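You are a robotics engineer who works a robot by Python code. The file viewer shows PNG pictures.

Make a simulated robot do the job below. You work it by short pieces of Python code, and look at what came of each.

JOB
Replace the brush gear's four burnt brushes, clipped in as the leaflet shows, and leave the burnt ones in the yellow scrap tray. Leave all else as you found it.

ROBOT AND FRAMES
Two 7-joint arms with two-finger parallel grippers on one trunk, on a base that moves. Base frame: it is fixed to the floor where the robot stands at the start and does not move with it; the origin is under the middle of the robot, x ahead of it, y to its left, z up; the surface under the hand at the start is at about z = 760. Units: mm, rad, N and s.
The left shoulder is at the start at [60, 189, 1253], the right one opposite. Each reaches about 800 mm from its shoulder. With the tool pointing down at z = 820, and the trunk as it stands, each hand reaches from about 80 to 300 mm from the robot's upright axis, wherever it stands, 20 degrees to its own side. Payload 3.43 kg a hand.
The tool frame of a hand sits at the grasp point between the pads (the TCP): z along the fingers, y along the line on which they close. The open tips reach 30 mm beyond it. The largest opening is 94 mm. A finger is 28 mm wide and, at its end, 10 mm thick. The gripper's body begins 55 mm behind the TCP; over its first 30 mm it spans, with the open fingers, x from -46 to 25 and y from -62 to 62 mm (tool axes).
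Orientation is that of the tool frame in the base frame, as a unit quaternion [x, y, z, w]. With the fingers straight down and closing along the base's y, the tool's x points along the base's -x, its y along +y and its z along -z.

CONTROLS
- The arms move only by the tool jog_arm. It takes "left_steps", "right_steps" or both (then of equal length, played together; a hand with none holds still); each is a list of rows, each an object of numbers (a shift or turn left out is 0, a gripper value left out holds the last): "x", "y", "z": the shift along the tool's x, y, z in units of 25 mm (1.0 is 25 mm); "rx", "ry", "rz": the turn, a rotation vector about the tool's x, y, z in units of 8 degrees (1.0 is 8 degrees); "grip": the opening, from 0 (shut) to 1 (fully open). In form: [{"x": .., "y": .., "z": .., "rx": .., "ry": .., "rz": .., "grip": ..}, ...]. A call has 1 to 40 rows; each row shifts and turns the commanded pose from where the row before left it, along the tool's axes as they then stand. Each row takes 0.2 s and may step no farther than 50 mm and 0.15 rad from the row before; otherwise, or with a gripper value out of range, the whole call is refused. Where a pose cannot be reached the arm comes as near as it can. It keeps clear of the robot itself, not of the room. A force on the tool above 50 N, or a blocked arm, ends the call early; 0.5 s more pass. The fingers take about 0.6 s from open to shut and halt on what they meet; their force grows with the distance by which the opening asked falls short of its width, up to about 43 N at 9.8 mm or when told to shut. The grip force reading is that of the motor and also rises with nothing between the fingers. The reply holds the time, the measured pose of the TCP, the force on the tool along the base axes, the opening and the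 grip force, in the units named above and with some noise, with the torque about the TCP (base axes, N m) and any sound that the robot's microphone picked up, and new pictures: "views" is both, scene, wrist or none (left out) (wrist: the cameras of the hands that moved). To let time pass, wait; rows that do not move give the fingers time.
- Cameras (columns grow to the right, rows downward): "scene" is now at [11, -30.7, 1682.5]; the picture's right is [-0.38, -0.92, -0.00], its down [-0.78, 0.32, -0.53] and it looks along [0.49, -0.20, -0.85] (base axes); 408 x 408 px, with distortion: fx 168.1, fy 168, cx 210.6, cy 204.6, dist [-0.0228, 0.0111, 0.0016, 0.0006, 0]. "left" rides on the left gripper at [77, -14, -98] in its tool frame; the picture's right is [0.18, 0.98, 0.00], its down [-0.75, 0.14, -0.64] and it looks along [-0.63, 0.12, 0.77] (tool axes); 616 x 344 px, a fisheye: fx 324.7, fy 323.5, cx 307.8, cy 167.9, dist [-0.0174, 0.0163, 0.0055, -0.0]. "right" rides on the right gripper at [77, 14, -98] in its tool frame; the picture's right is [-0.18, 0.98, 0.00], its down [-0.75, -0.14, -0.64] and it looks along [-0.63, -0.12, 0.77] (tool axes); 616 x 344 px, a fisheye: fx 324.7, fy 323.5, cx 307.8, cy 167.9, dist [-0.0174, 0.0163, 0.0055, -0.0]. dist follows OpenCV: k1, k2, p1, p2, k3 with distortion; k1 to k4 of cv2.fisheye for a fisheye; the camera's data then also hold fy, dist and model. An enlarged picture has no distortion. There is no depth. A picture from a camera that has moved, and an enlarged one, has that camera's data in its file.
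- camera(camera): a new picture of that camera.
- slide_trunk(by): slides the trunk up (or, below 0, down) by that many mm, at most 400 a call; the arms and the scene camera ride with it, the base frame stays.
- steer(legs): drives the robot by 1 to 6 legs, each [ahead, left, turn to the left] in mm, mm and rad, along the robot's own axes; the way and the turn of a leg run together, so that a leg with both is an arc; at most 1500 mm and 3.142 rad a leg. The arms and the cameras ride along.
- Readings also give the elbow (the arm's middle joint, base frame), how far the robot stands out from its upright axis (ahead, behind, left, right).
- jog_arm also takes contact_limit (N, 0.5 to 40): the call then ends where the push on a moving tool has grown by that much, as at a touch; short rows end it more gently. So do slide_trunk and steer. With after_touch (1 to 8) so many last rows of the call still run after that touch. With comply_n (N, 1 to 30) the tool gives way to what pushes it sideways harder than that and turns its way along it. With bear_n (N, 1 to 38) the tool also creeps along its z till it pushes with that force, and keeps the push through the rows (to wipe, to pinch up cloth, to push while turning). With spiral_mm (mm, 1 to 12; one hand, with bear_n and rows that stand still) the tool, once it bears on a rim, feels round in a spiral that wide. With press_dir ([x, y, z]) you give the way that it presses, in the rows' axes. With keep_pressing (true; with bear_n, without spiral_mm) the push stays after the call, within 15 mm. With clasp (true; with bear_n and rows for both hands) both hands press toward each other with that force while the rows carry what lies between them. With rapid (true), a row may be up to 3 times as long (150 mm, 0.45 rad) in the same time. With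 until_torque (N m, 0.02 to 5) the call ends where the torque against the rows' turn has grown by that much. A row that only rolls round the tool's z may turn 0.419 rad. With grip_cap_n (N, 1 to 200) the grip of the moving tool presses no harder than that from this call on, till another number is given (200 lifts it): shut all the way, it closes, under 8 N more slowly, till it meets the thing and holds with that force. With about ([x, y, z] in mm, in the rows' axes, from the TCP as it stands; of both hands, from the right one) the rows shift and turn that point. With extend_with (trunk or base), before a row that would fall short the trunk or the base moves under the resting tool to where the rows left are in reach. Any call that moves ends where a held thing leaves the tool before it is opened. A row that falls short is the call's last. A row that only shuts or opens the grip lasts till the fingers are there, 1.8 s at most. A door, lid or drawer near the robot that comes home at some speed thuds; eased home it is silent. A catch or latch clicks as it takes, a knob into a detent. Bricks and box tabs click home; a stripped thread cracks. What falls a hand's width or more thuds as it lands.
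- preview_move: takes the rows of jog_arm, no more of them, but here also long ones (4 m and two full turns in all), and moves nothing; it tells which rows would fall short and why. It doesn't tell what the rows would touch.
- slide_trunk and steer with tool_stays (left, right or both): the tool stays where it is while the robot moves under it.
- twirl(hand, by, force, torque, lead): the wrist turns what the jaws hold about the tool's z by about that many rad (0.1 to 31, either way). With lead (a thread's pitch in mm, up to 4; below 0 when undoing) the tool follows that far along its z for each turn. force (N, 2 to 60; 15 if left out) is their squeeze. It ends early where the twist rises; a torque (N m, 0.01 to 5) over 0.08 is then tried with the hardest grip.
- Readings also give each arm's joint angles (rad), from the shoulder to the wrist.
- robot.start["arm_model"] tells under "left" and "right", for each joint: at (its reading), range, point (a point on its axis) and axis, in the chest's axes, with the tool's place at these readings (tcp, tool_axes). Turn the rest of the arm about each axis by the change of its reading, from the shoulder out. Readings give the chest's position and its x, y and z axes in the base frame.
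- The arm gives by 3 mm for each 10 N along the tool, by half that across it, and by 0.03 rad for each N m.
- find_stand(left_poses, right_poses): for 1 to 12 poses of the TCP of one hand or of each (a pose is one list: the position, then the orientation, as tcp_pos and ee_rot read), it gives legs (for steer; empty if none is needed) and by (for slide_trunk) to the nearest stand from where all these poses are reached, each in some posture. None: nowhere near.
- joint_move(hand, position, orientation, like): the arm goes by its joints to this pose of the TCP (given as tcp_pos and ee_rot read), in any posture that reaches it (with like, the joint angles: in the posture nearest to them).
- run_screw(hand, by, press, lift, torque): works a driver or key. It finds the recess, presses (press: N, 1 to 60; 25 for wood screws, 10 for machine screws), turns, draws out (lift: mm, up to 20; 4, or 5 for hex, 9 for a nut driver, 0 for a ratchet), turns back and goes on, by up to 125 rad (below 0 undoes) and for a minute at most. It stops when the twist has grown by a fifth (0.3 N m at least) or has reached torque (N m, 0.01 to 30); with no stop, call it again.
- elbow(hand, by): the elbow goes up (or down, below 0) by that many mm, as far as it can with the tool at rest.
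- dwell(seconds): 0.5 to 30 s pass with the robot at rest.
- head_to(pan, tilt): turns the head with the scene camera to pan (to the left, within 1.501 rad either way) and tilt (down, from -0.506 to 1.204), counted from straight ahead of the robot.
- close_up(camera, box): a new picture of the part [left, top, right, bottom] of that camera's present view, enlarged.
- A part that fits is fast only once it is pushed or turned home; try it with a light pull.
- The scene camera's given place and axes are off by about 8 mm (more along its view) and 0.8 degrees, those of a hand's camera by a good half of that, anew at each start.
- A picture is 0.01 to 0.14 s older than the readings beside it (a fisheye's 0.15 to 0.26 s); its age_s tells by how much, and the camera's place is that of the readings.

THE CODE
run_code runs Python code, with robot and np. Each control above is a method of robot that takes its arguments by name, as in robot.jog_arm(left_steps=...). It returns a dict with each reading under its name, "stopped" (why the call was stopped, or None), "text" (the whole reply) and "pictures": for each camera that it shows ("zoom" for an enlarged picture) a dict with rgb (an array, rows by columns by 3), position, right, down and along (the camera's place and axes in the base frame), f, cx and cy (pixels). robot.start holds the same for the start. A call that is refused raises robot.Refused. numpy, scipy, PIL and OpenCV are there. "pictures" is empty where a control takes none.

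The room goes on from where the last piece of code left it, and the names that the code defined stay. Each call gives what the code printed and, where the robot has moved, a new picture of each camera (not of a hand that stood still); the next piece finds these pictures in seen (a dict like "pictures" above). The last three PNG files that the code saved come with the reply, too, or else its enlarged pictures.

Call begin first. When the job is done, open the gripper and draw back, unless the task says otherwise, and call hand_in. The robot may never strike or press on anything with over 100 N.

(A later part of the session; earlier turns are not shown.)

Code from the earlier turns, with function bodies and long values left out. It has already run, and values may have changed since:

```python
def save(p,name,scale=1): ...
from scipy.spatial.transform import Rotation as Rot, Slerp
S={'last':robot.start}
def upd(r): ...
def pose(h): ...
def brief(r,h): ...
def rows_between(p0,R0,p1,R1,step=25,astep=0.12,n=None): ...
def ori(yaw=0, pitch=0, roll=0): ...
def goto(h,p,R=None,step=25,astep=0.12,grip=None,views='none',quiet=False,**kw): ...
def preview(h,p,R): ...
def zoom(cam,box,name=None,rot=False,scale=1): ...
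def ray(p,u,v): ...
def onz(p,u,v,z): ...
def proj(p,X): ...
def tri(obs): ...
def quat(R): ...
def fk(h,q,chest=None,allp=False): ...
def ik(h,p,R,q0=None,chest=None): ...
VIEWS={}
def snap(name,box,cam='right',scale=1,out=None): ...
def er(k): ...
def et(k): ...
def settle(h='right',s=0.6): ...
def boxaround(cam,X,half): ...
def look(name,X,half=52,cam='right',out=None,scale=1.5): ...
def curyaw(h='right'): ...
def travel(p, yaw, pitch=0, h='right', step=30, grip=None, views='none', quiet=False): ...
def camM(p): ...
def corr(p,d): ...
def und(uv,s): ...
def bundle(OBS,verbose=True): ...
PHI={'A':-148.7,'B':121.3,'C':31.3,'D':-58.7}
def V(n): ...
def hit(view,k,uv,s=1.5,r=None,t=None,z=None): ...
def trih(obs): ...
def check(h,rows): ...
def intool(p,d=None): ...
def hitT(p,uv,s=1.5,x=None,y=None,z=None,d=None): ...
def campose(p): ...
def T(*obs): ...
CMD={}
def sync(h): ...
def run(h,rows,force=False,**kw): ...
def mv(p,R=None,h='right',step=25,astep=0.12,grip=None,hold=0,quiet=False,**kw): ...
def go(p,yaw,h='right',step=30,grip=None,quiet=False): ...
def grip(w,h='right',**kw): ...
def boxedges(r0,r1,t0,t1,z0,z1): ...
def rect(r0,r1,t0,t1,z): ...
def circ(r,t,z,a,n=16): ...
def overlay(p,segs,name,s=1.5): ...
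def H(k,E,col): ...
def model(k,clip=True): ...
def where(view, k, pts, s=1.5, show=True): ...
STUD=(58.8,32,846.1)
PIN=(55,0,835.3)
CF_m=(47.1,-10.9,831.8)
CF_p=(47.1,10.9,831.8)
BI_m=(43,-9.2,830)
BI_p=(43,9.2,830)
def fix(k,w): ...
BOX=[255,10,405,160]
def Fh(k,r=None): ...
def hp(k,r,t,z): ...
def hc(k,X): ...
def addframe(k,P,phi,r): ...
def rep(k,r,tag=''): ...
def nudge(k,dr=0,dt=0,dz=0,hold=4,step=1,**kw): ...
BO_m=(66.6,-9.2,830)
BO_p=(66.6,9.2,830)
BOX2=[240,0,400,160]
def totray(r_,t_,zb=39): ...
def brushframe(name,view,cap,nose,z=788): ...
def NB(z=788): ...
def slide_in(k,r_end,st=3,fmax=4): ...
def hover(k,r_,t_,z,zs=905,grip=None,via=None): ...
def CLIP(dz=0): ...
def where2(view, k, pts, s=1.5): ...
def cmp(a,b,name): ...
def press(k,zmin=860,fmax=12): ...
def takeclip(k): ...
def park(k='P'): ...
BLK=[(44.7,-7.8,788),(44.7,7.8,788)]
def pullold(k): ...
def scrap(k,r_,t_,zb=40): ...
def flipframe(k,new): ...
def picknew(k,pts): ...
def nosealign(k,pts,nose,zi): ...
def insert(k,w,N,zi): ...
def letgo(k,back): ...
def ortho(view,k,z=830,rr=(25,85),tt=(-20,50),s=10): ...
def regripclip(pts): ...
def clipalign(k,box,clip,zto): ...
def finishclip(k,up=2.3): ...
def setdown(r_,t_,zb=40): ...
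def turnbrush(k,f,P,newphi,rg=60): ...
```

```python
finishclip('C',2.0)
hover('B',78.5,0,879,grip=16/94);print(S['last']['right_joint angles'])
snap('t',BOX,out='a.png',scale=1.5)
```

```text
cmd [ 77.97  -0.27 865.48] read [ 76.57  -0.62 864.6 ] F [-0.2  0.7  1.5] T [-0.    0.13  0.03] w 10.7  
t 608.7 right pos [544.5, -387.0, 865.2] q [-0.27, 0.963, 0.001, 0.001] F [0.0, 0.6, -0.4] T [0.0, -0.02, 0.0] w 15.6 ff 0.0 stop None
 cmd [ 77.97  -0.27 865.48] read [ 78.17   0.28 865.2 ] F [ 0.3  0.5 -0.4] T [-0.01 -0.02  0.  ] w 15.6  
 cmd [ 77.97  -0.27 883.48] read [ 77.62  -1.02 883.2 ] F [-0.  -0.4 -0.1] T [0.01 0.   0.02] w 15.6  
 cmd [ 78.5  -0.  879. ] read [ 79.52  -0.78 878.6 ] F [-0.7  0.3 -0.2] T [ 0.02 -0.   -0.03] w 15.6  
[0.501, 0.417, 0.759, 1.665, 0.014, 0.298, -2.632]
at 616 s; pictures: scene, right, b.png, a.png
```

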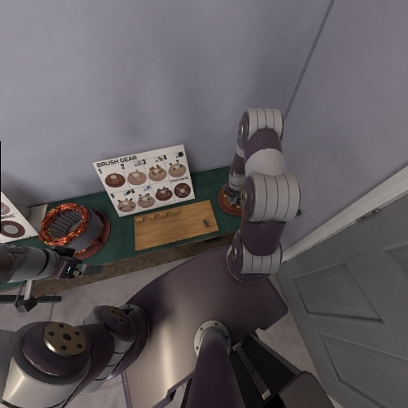

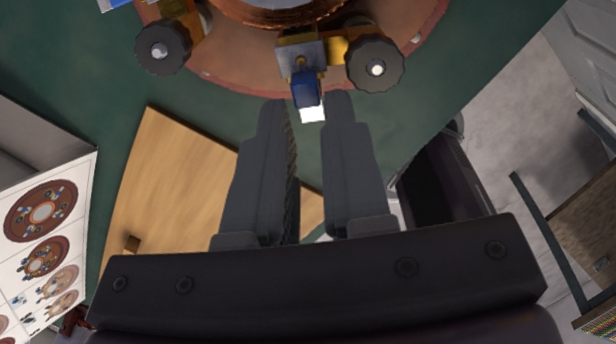

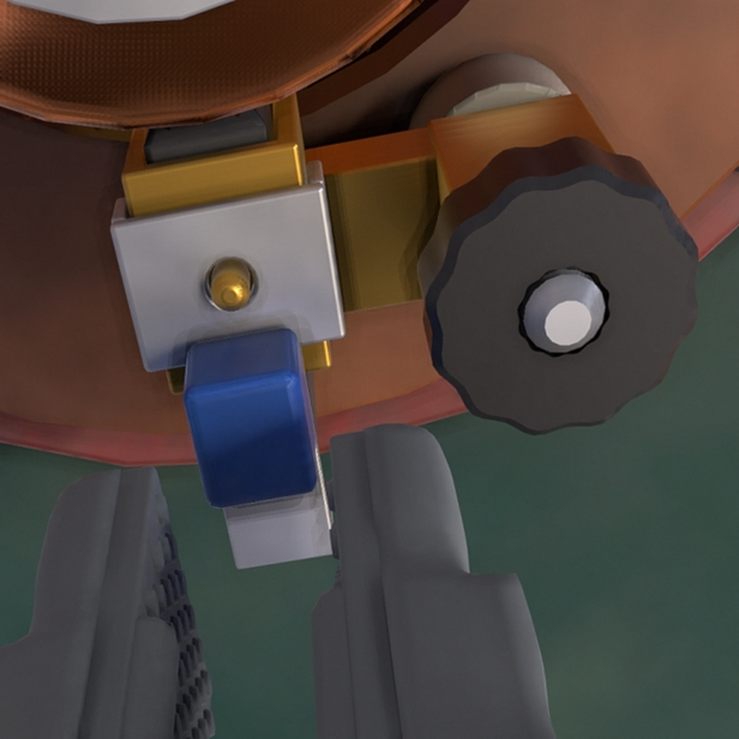

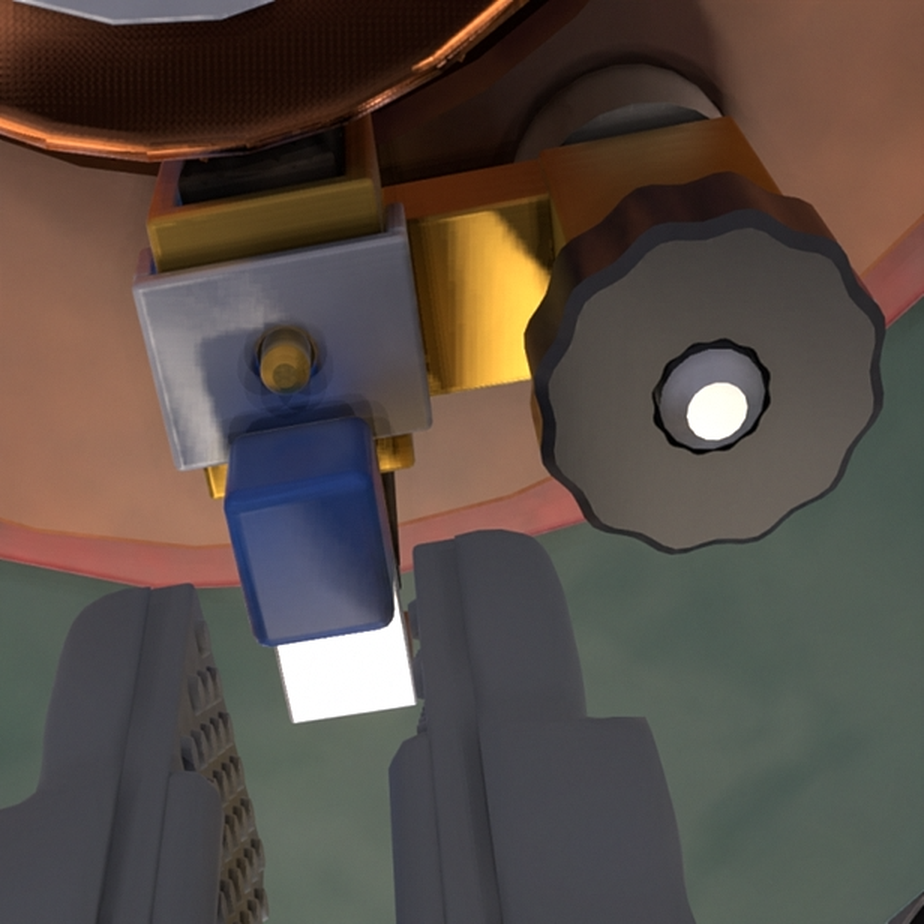

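```python
w,q=where('t','B',[(STUD,(717,411)),(PIN,(286,374)),(CF_m,(133,286)),(CF_p,(406,233)),(BI_m,(147,224)),(BI_p,(376,180))])
fix('B',w)
ok=takeclip('B');print(ok)
if ok:
    hover('Q',78.5,0,840,zs=915)
    snap('t',BOX,out='a.png',scale=1.5)
```

```text
TCP in B [ 78.69  -0.05 879.07] cmd [ 78.5  -0.  879. ] read [ 79.52  -0.78 878.6 ] cam [ 80.58  -0.77 879.35] res [ 0.7 -1.4  0.5  1.5  0.2 -0.2  0.6  2.2 -2.2 -1.8  0.4 -1.1] rot err mrad [ 4.49 -1.12 -3.15]
 cmd [ 78.5  -0.1 864.5] read [ 78.35  -1.93 863.8 ] F [ 0.8 -0.2  0.2] T [0.   0.   0.02] w 15.6  
t 619.5 right pos [438.9, -360.3, 863.9] q [0.871, -0.49, -0.001, -0.003] F [-3.1, -0.1, 0.6] T [-0.02, 0.02, -0.08] w 10.7 ff 42.9 stop None
 cmd [ 78.5  -0.1 864.5] read [ 77.95  -1.81 863.9 ] F [1.5 2.7 0.6] T [ 0.03  0.01 -0.08] w 10.7  
 cmd [ 78.5  -0.1 866.5] read [ 77.92  -1.67 864.  ] F [-1.4  0.5 -6. ] T [-0.01 -0.05 -0.03] w 10.7  
 cmd [ 78.5  -0.1 868.5] read [ 77.84  -0.46 868.8 ] F [0.  0.4 0.7] T [ 0.03 -0.02  0.  ] w 10.7  ['heard: pop']
 cmd [ 78.5  -0.1 872.5] read [ 77.98  -0.42 871.5 ] F [-0.7 -1.  -0.6] T [ 0.04 -0.03  0.07] w 10.7  
 cmd [ 78.5  -0.1 890.5] read [ 78.32  -0.63 891.  ] F [ 1.2 -1.1  0. ] T [ 0.03  0.01 -0.01] w 10.7  
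True
 cmd [ 78.5   0.  840. ] read [ 78.53   1.09 839.3 ] F [-0.2  0.5  0. ] T [-0.   -0.04 -0.03] w 10.7
at 632 s; pictures: scene, right, b.png, a.png
```

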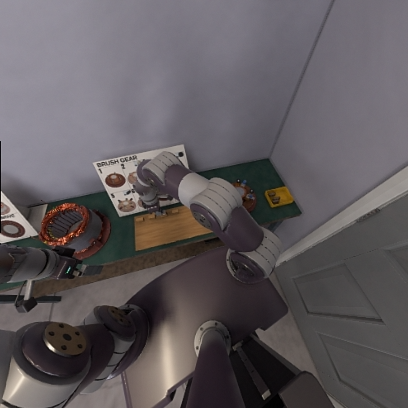

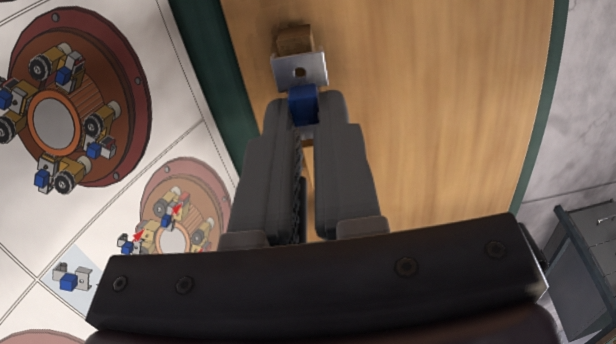

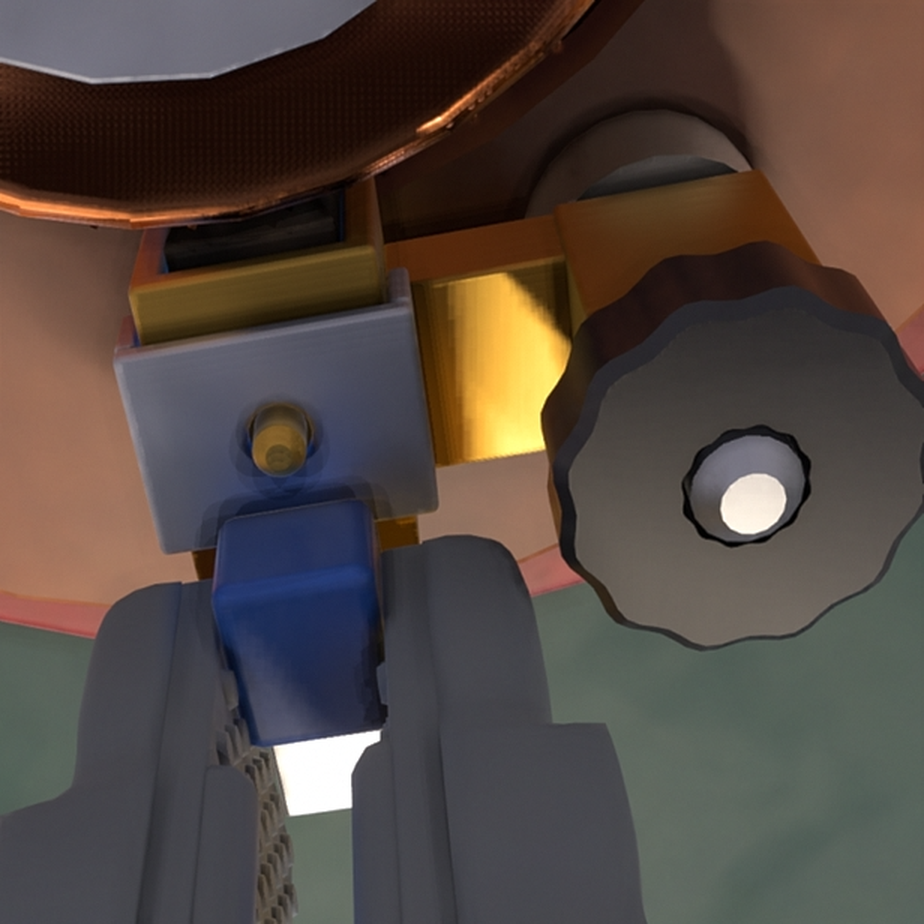

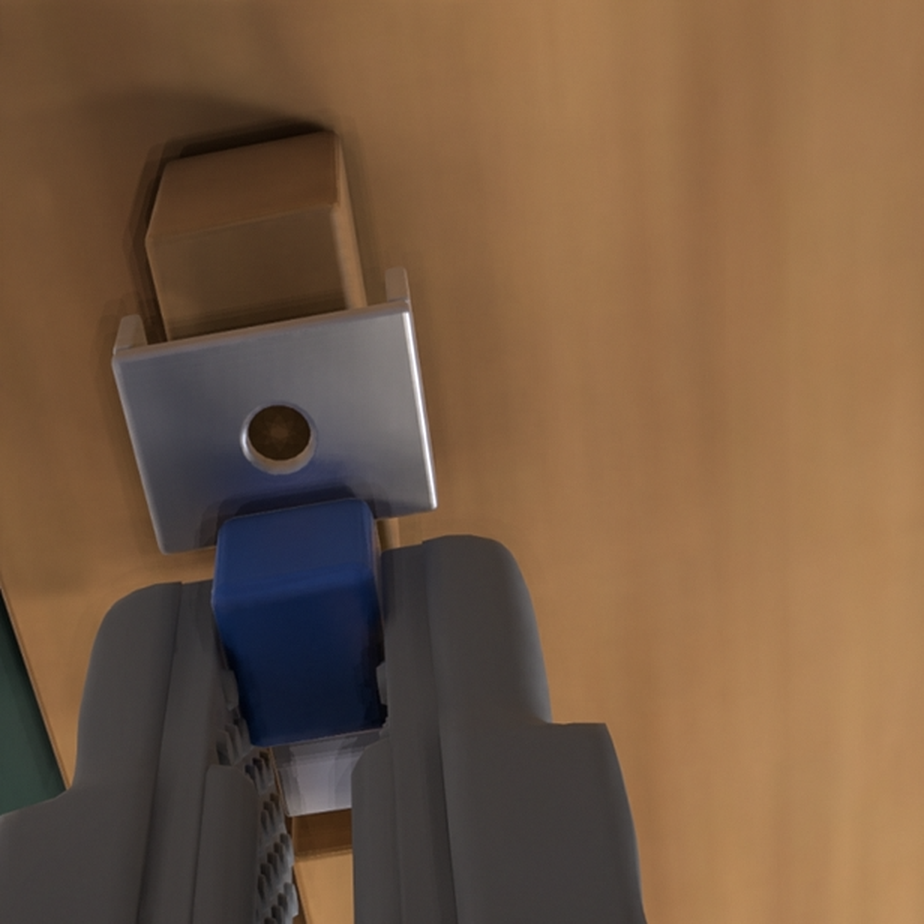

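```python
w,q=where('t','Q',list(zip(BLK,[(145,241),(339,204)])))
fix('Q',w)
if park('Q'):
    hover('B',83.5,0,868,zs=915,grip=15.5/94)
    snap('t',BOX,out='a.png',scale=1.5)
```

```text
TCP in Q [ 78.66   1.65 838.8 ] cmd [ 78.5   0.  840. ] read [ 78.53   1.09 839.3 ] cam [ 79.18   0.04 838.74] res [ 0.7 -0.4  0.   0.1] rot err mrad [3.71 2.78 0.38]
 cmd [ 78.8   0.  825. ] read [ 78.67  -0.73 825.2 ] F [-0.3  0.8  0.1] T [0.04 0.03 0.  ] w 10.7  
 cmd [ 78.8   0.  824.3] read [ 78.59  -1.26 825.7 ] F [-0.7 -0.2  0.6] T [-0.01  0.02  0.01] w 10.7  
 cmd [ 78.8   0.  823.6] read [ 79.68  -1.51 824.3 ] F [-0.5 -0.3  0. ] T [ 0.01 -0.01  0.01] w 10.7  
 cmd [ 78.8   0.  822.9] read [ 79.49  -1.97 824.3 ] F [-0.7  0.6 -0.2] T [0.03 0.03 0.01] w 10.7  
 cmd [ 78.8   0.  822.2] read [ 78.11  -1.38 822.4 ] F [ 0.8 -0.6  0.2] T [0.03 0.02 0.  ] w 10.7  
 cmd [ 78.8   0.  821.5] read [ 78.16  -1.57 822.  ] F [0.6 0.7 3.1] T [0.02 0.01 0.02] w 10.7  
 cmd [ 78.8   0.  821.9] read [ 78.08  -1.69 822.  ] F [ 0.3 -0.8  1.8] T [ 0.01 -0.02  0.01] w 10.7  
t 639.9 right pos [577.4, -7.5, 822.0] q [-0.617, 0.787, -0.002, 0.0] F [-0.1, -0.3, 0.4] T [0.0, 0.01, 0.01] w 17.8 ff 0.1 stop None
 cmd [ 83.5   0.  868. ] read [ 82.96   0.06 867.9 ] F [0.8 0.3 1.3] T [-0.01  0.02  0.01] w 15.1
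at 649 s; pictures: scene, right, b.png, a.png
```

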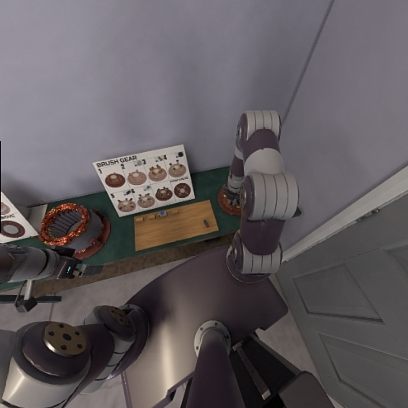

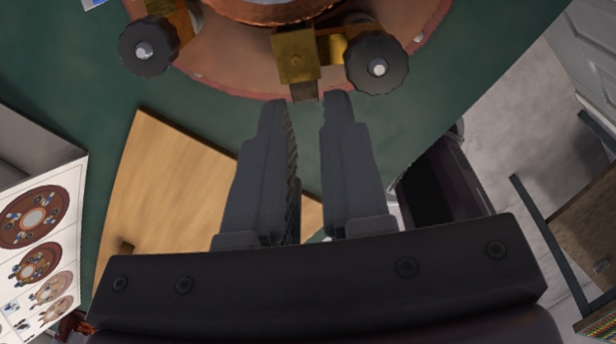

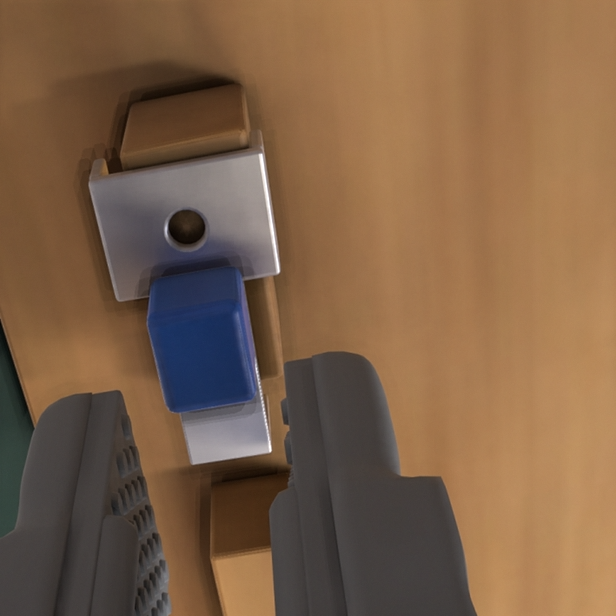

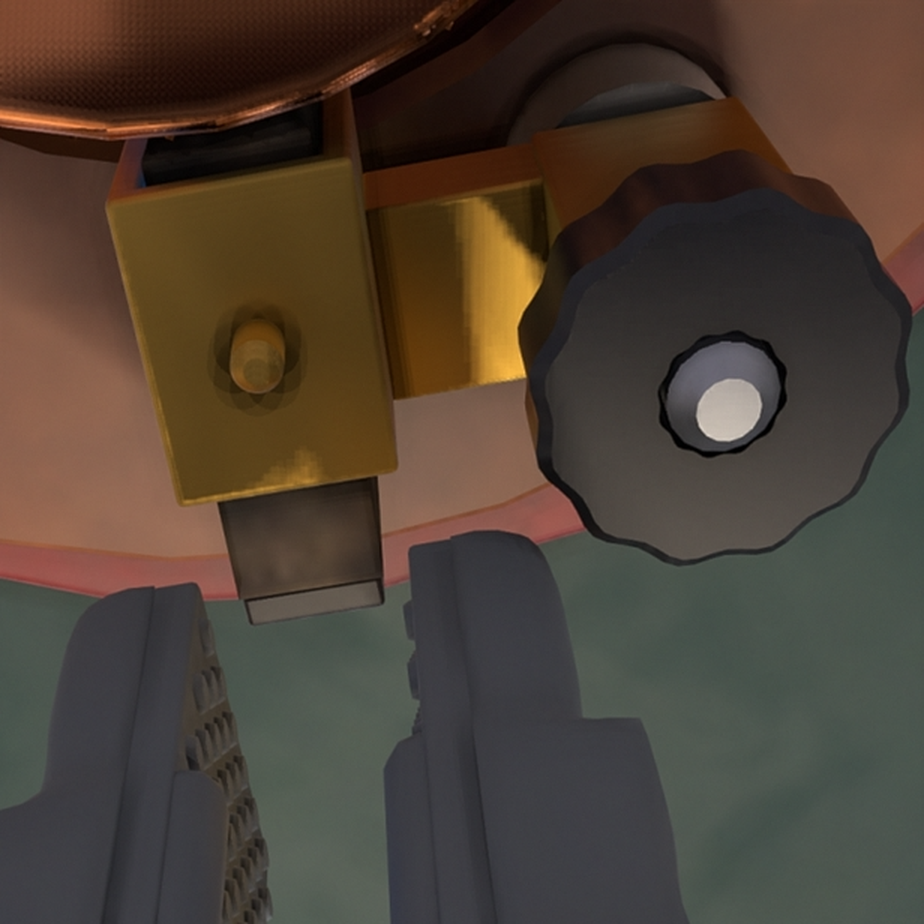

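```python
w,q=where('t','B',[(STUD,(729,409)),(PIN,(258,371)),(BI_m,(106,207)),(BI_p,(353,159)),(BO_m,(179,506)),(BO_p,(398,470))])
fix('B',w)
ok=pullold('B');print(ok)
```

```text
TCP in B [ 83.27   0.74 868.71] cmd [ 83.5   0.  868. ] read [ 82.96   0.06 867.9 ] cam [ 84.15   0.27 868.81] res [-1.5 -1.4  0.6  1.6 -2.1 -0.9  1.3 -0.4 -1.2  1.3  3.6  0.1] rot err mrad [-1.7   2.16 -3.15]
 cmd [ 83.5  -0.2 847.3] read [ 84.15  -1.25 847.4 ] F [ 0.1  0.3 -0.7] T [ 0.    0.   -0.02] w 15.1  
t 652.5 right pos [434.8, -355.5, 847.6] q [0.872, -0.489, -0.001, 0.0] F [-1.4, 0.4, 0.6] T [0.03, 0.01, -0.08] w 11.3 ff 43.2 stop None
 cmd [ 83.5  -0.2 847.3] read [ 84.19  -0.8  847.6 ] F [1.1 1.  0.6] T [-0.01 -0.03 -0.08] w 11.3  
 cmd [ 86.5  -0.2 847.3] read [ 86.12  -1.28 847.1 ] F [-0.4  0.3 -0.2] T [-0.03  0.01  0.  ] w 11.3  
 cmd [ 93.5  -0.2 847.3] read [ 93.05  -1.63 847.9 ] F [-1.  -0.7  1. ] T [0.   0.06 0.05] w 11.3  
 cmd [103.5  -0.2 847.3] read [104.49  -1.09 847.2 ] F [-0.9  0.5  2.5] T [0.04 0.14 0.02] w 11.3  
 cmd [115.5   -0.2  847.92] read [114.32  -1.1  847.5 ] F [0.8 0.8 1. ] T [-0.02  0.    0.01] w 11.3  
True
at 660 s; pictures: scene, right, b.png, a.png
```

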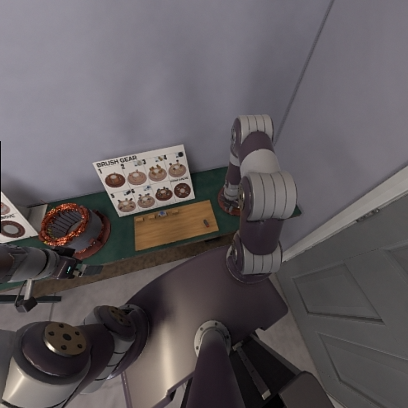

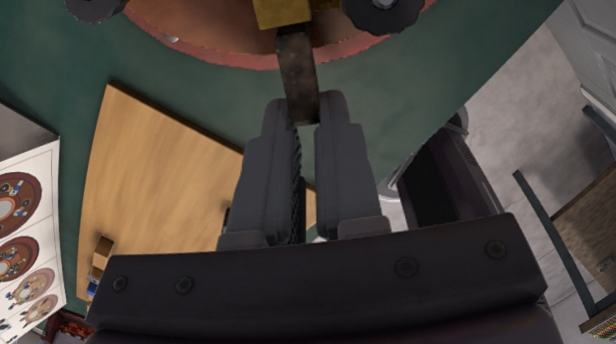

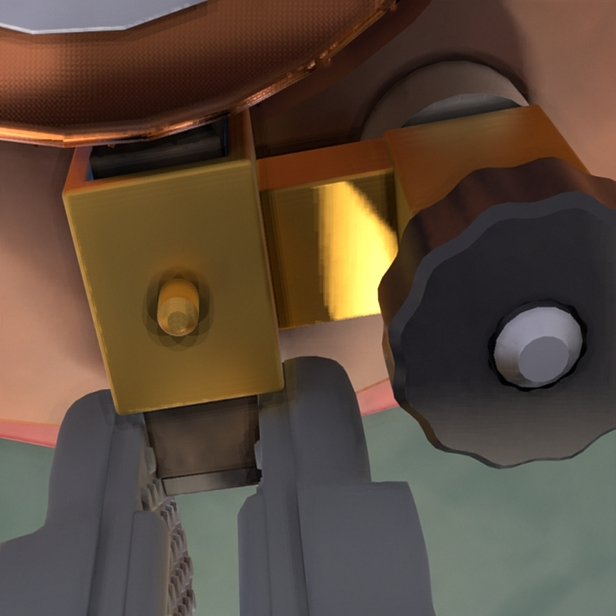

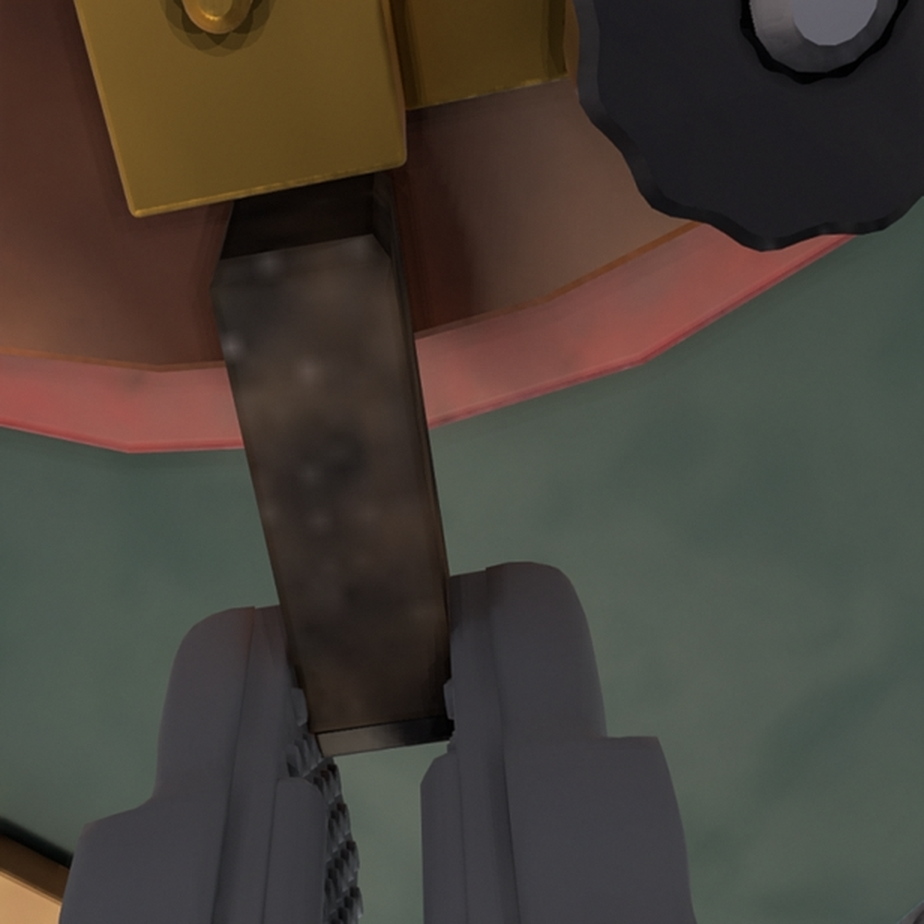

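```python
nudge('B',dr=3,dz=3,step=3,hold=0)
hover('T',8,7,832,zs=920,via=([410,-430,920],-90))
snap('t',[200,0,420,220])
overlay(V('t'),H('T',rect(-41,-1,-15.5,-3.3,783)+rect(-53.5,-13.5,16.5,28.7,783),(0,255,0)),'a.png')
print(S['last']['stands out'])
```

```text
cmd [118.5   -0.2  850.92] read [119.5   -0.86 851.8 ] F [-0.1  0.1  0.2] T [0.01 0.03 0.02] w 11.3  
 cmd [  8.   7. 832.] read [  7.65   6.06 831.3 ] F [ 0.2  0.  -0.2] T [-0.    0.01 -0.02] w 11.2  
[353.0, 240.0, 348.0, 692.0]
at 673 s; pictures: scene, right, a.png
```

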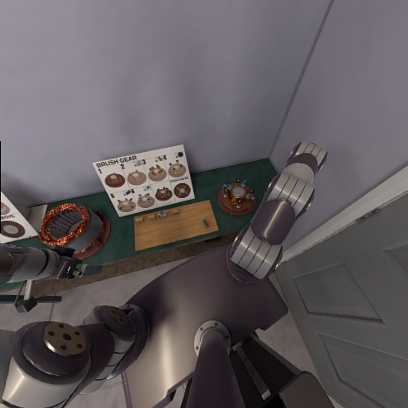

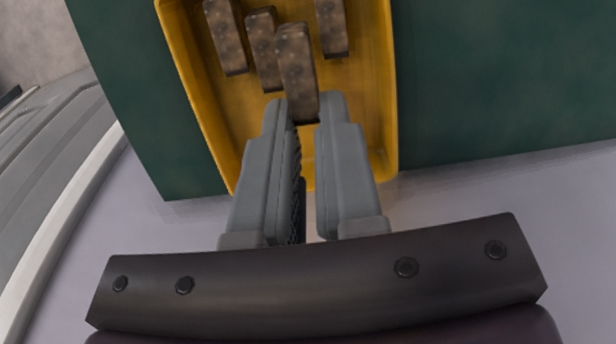

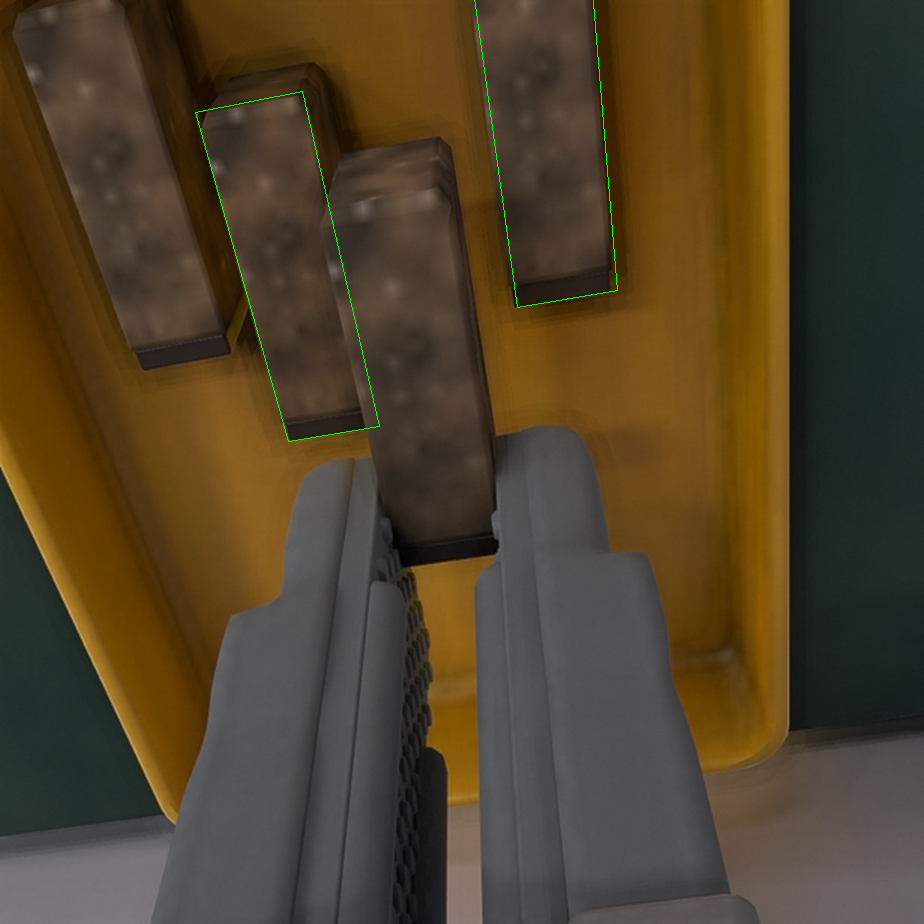

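```python
w,q=where('t','T',[((-1,-15.2,783),(290,441)),((-13.5,16.5,783),(517,307)),((-13.5,28.3,783),(611,290))],show=False);print(w)
CMD['right']=(hp('T',*w),CMD['right'][1])
r=mv(hp('T',15.5,6.6,830),step=2,hold=2,contact_limit=3,quiet=True);rep('T',r)
if not r['stopped'] and setdown(15.5,6.6):
    nudge('T',dr=-25,dz=20,step=12,hold=0)
    flipframe('n1','f');print(PHI['f'])
    hover('f',0,0,832,zs=915,grip=22/94,via=([410,-430,915],-80));print(S['last']['right_joint angles'])
    snap('t',BOX2)
    overlay(V('t'),H('n1',rect(41.7,79.7,-6.15,6.15,788),(0,255,0)),'a.png')
```

```text
[  7.99   6.05 831.78]
 cmd [ 15.5   6.6 830. ] read [ 14.63   7.   829.1 ] F [-0.   0.1  1. ] T [0.01 0.02 0.01] w 11.2  
t 678.7 right pos [371.4, -655.8, 803.2] q [0.788, 0.616, 0.001, -0.001] F [-0.4, 1.0, 1.0] T [0.02, -0.02, 0.01] w 11.2 ff 42.7 stop stopped in row 14 (right hand): the force on the tool changed by as much as was asked; the commanded pose now lies on the row's line, as far along as the tool got
 cmd [ 16.2    7.28 802.95] read [ 15.69   7.68 803.2 ] F [-0.9 -0.6  1. ] T [0.01 0.02 0.01] w 11.2 stopped in row 14 (right hand): the force on the tool changed by as much as was asked; the 
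t 679.9 right pos [371.1, -656.2, 802.9] q [0.79, 0.613, 0.001, -0.002] F [-0.7, -0.4, 0.0] T [-0.01, 0.0, 0.0] w 16.4 ff 0.1 stop None
 cmd [ -8.8    7.28 867.95] read [ -8.39   7.88 868.8 ] F [ 0.7 -0.8  1. ] T [-0.02  0.03 -0.02] w 16.4  
2.4107821140593444
 cmd [  0.   0. 832.] read [  0.82   1.03 832.1 ] F [ 0.7 -0.2 -1.1] T [ 0.01 -0.01 -0.04] w 22.5  
[-0.005, 0.454, 0.873, 1.77, -0.049, 0.047, 0.014]
at 692 s; pictures: scene, right, b.png, a.png
```

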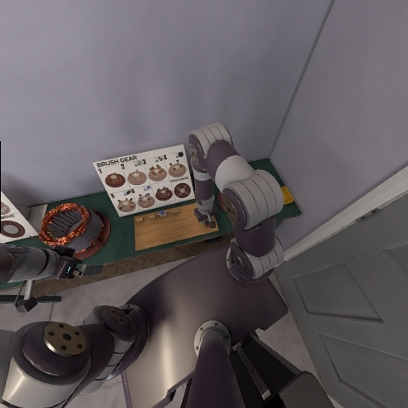

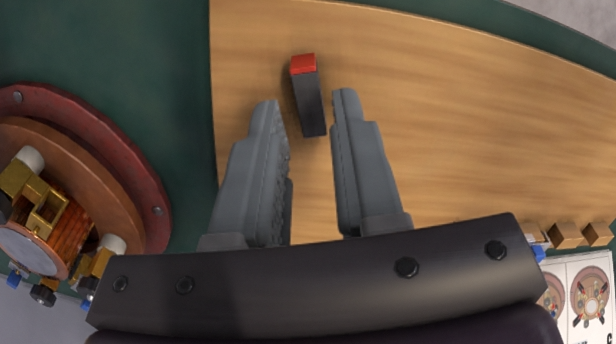

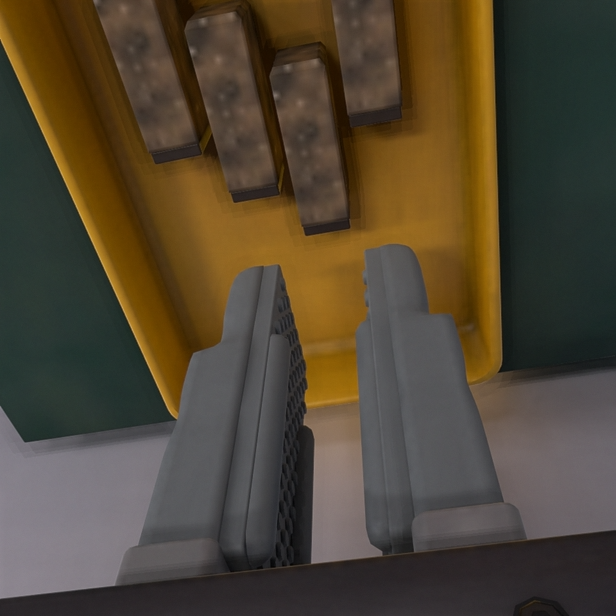

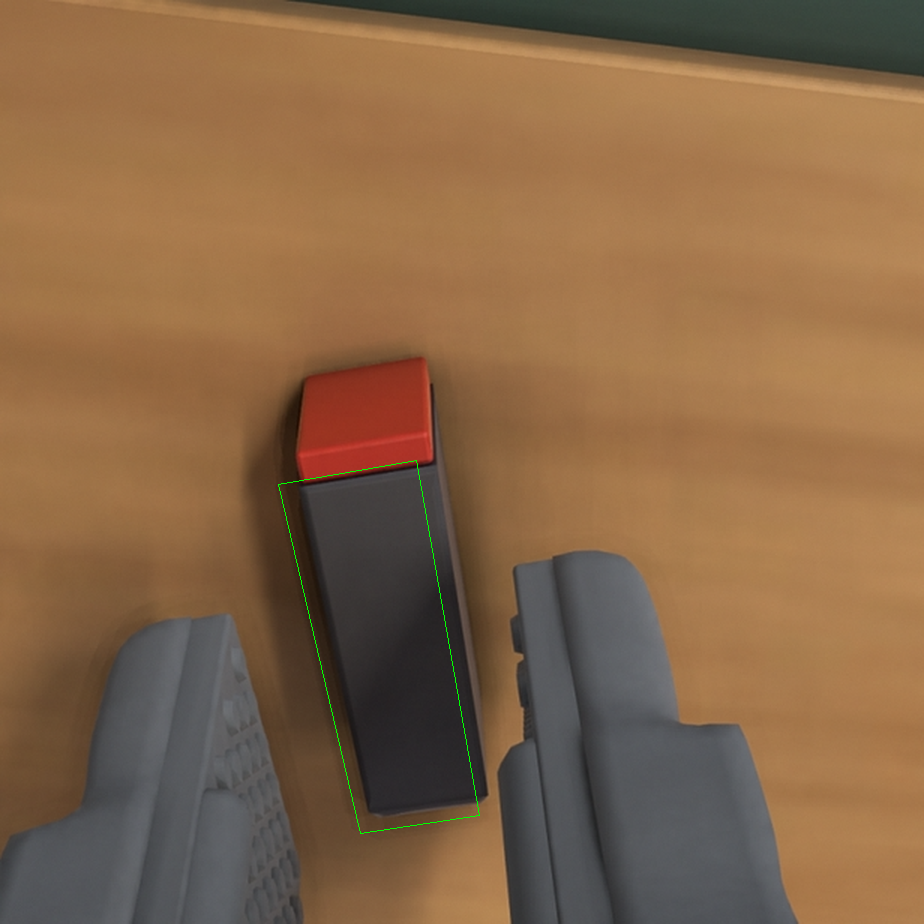

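```python
where2('t','n1',list(zip(NB(),[(488,796),(368,813),(437,462),(300,486)])))
flipframe('n1','f');print(PHI['f'])
mv(hp('f',0,0,830),ori(PHI['f']),step=2,hold=1,quiet=True)
PHI['n1']=PHI['n1']%360
if turnbrush('n1','f',(480,-140),110):
    hover('n1',83.6,0,830,zs=870,grip=20/94);print(S['last']['right_joint angles'])
    snap('t',BOX2,out='a.png',scale=1.5)
```

```text
TCP in n1 [ 58.88   0.73 832.07] phi -178.37 dyaw -0.78 res [ 0.2  1.1  0.4  0.5  0.1  0.1 -0.6 -1.3] rot err mrad [  -2.74    3.98 3127.7 ]
1.6287940822522273
 cmd [  0.   0. 806.] read [  1.35  -1.25 807.2 ] F [0.3 0.1 0.1] T [-0.02  0.01  0.03] w 22.5  
t 696.1 right pos [419.1, -196.7, 807.0] q [-0.016, 1.0, 0.001, 0.001] F [0.7, 0.1, 2.4] T [0.0, -0.01, 0.0] w 11.4 ff 43.0 stop None
t 703.7 right pos [479.9, -140.7, 806.9] q [0.577, 0.817, 0.0, 0.0] F [1.1, -0.3, -0.5] T [-0.01, 0.0, 0.02] w 11.4 ff 43.0 stop stopped in row 6 (right hand): the force on the tool changed by as much as was asked; the commanded pose now lies on the row's line, as far along as the tool got
t 704.8 right pos [481.1, -139.3, 805.4] q [0.577, 0.817, -0.001, 0.0] F [0.0, -0.8, 0.4] T [0.0, -0.01, -0.01] w 20.1 ff 0.1 stop None
 cmd [ 83.6   0.  830. ] read [ 84.18   0.16 830.9 ] F [0.3 0.2 0.4] T [ 0.04 -0.01  0.04] w 20.1  
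[-0.241, 0.531, 0.84, 1.541, -0.016, 0.225, -1.67]
at 715 s; pictures: scene, right, a.png
```

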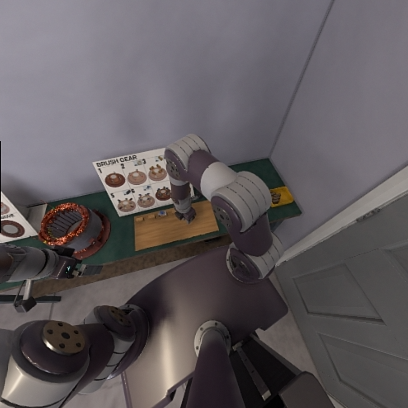

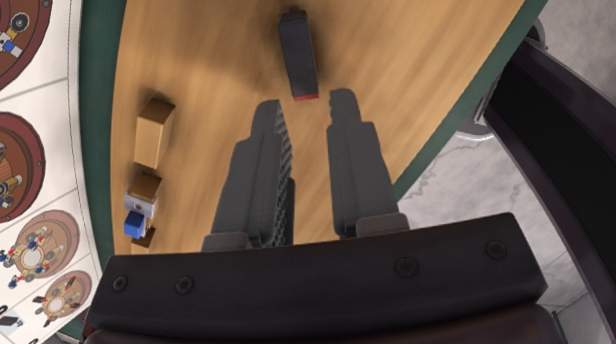

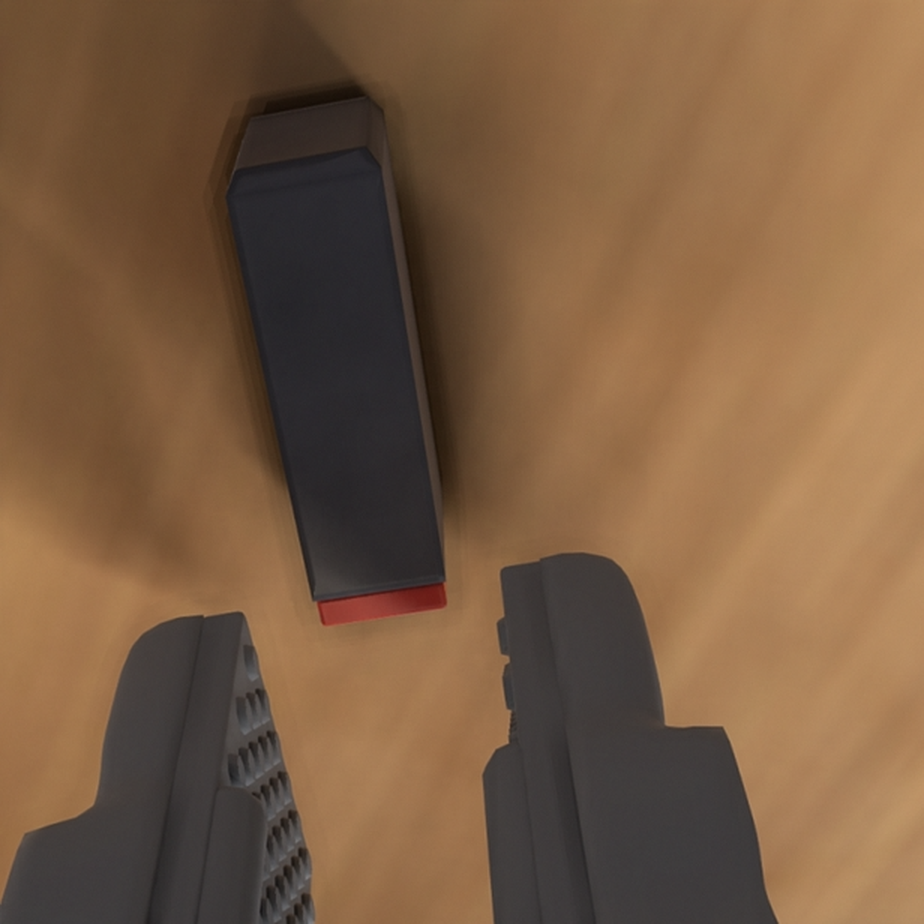

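```python
zg=picknew('n1',[(226,198),(381,169),(312,601),(445,581)])
if zg:
    ZI=zg+39.6
    hover('B',115,0,ZI,zs=905);print(S['last']['right_joint angles'])
    snap('t',BOX2,out='a.png',scale=1.5)
```

```text
TCP in n1 [ 84.66   1.58 831.2 ] phi 109.58 dyaw -0.42 res [-0.2 -1.9 -0.5 -0.8  0.7  1.7  0.1  2. ] rot err mrad [  5.75   3.98 -14.89]
 cmd [ 83.6   0.  806.3] read [ 85.43  -1.13 805.3 ] F [0.4 0.4 0.4] T [-0.01 -0.03  0.  ] w 20.1  
t 718.9 right pos [473.9, -116.5, 805.5] q [0.816, -0.578, -0.002, 0.001] F [0.5, 0.0, -0.5] T [0.02, 0.03, -0.02] w 11.3 ff 43.4 stop None
grasp z 805.3 806.3172730691836 805.5 805.4932901670404 805.7821126472447
 cmd [115.     0.   845.38] read [116.44  -1.46 845.4 ] F [-0.8  0.5 -0.4] T [ 0.01 -0.02 -0.01] w 11.3  
[0.438, 0.415, 0.878, 1.677, 0.016, 0.169, -2.569]
at 726 s; pictures: scene, right, b.png, a.png
```

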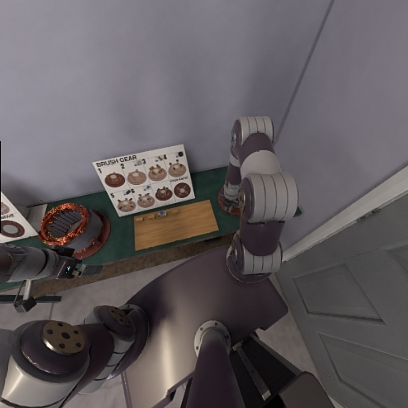

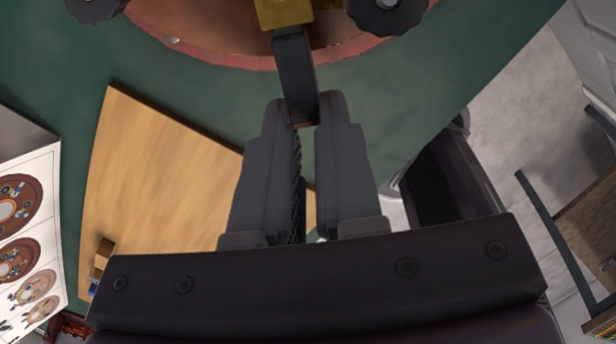

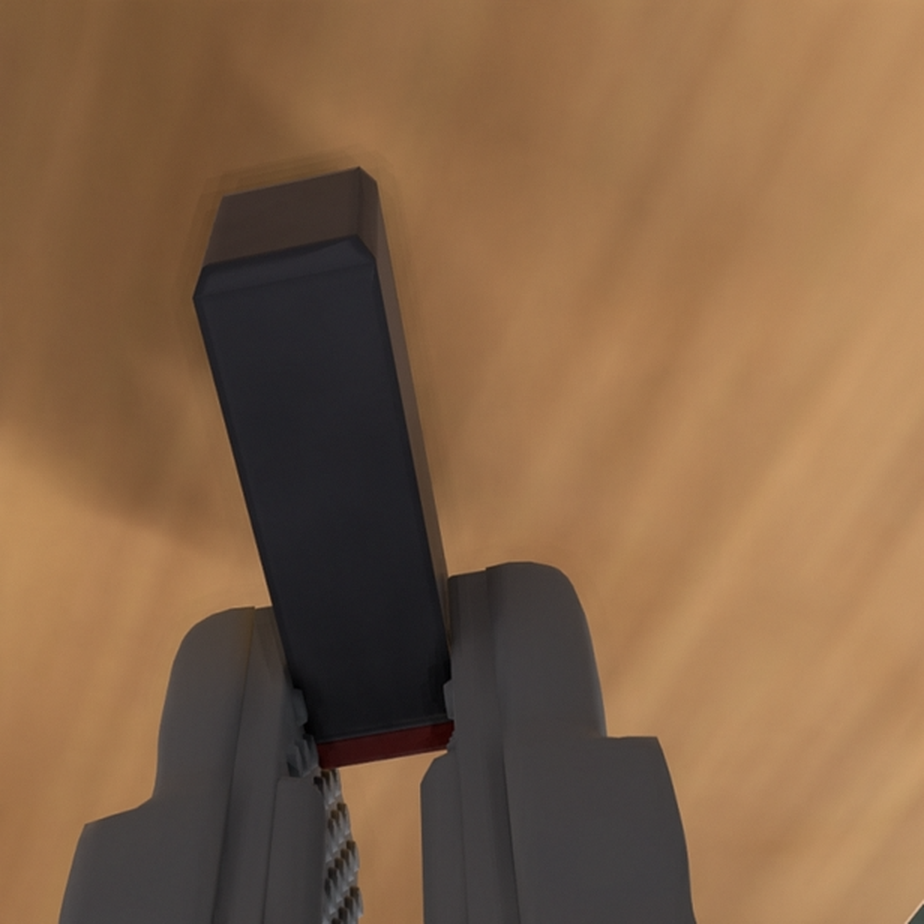

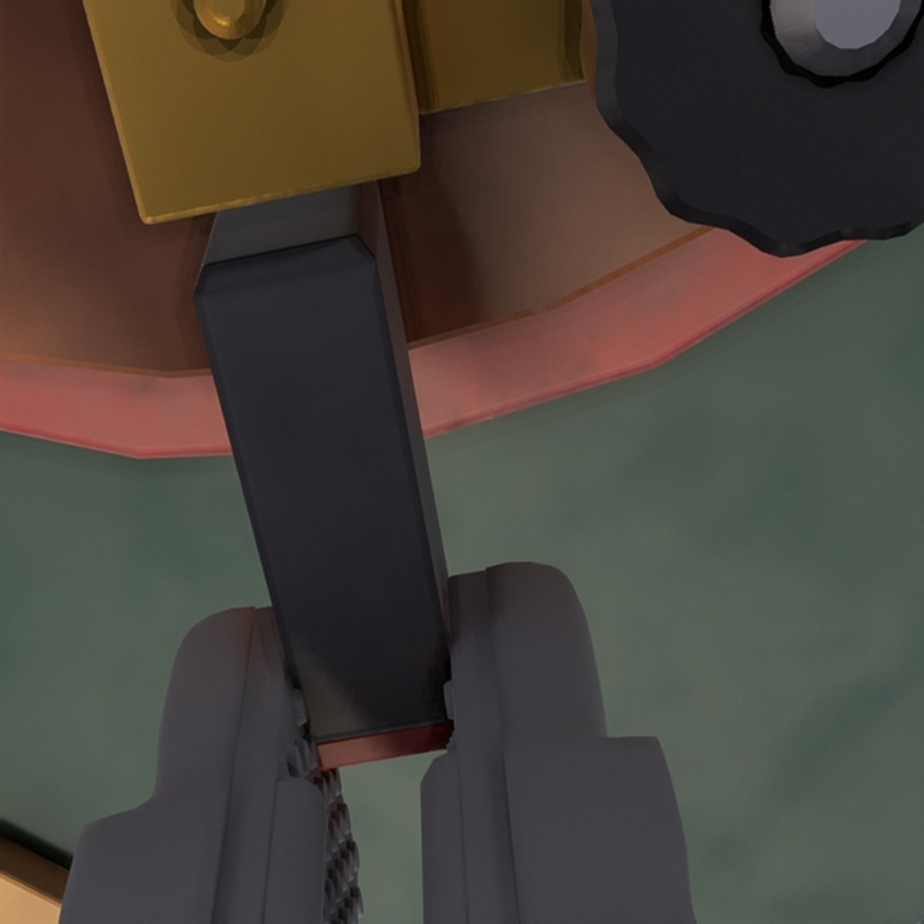

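```python
zt=ZI-827.5
n=[hitT(VIEWS['t'],uv,z=zt) for uv in[(193,299),(376,261)]];print(n)
w,N=nosealign('B',[(BO_m,(145,225)),(BO_p,(421,170))],[(193,299),(376,261)],ZI)
Rc=campose(VIEWS['t'])[1];e=(ori(PHI['B']).inv()*Rc).as_rotvec()
skew=np.arctan2(np.mean(n,0)[1]-0.1,np.mean(n,0)[0]-9);print('skew deg',np.degrees(skew),'hand err',np.degrees(e))
# turn about the tool's z by -(skew+err); the nose then shifts in tool y
dth=-(skew+e[2])*0.8
Rn=CMD['right'][1]*Rot.from_rotvec([0,0,dth])
r=mv(hp('B',w[0]-(N[0]-71.2),w[1]-N[1]-dth*np.mean(n,0)[0]+0.2,ZI),Rn,step=0.7,hold=3,quiet=True,contact_limit=4);rep('B',r)
snap('t',BOX2,out='a.png',scale=1.5)
```

```text
[array([43.1 , -6.47, 17.88]), array([43.32,  5.91, 17.88])]
TCP in B [115.15  -0.91 846.36] cmd [115.     0.   845.38] read [116.44  -1.46 845.4 ] cam [114.93  -0.24 845.8 ] res [-3.2  0.3  3.1 -0.2] rot err mrad [ 1.39 -1.08  1.69]
nose [ 71.95  -1.13 828.48]
skew deg -0.6331472967111371 hand err [ 0.08 -0.06  0.1 ]
 cmd [114.4    0.1  845.38] read [115.21  -0.59 845.2 ] F [ 0.2  0.2 -0.1] T [0.01 0.02 0.02] w 11.3
at 728 s; pictures: scene, a.png
```

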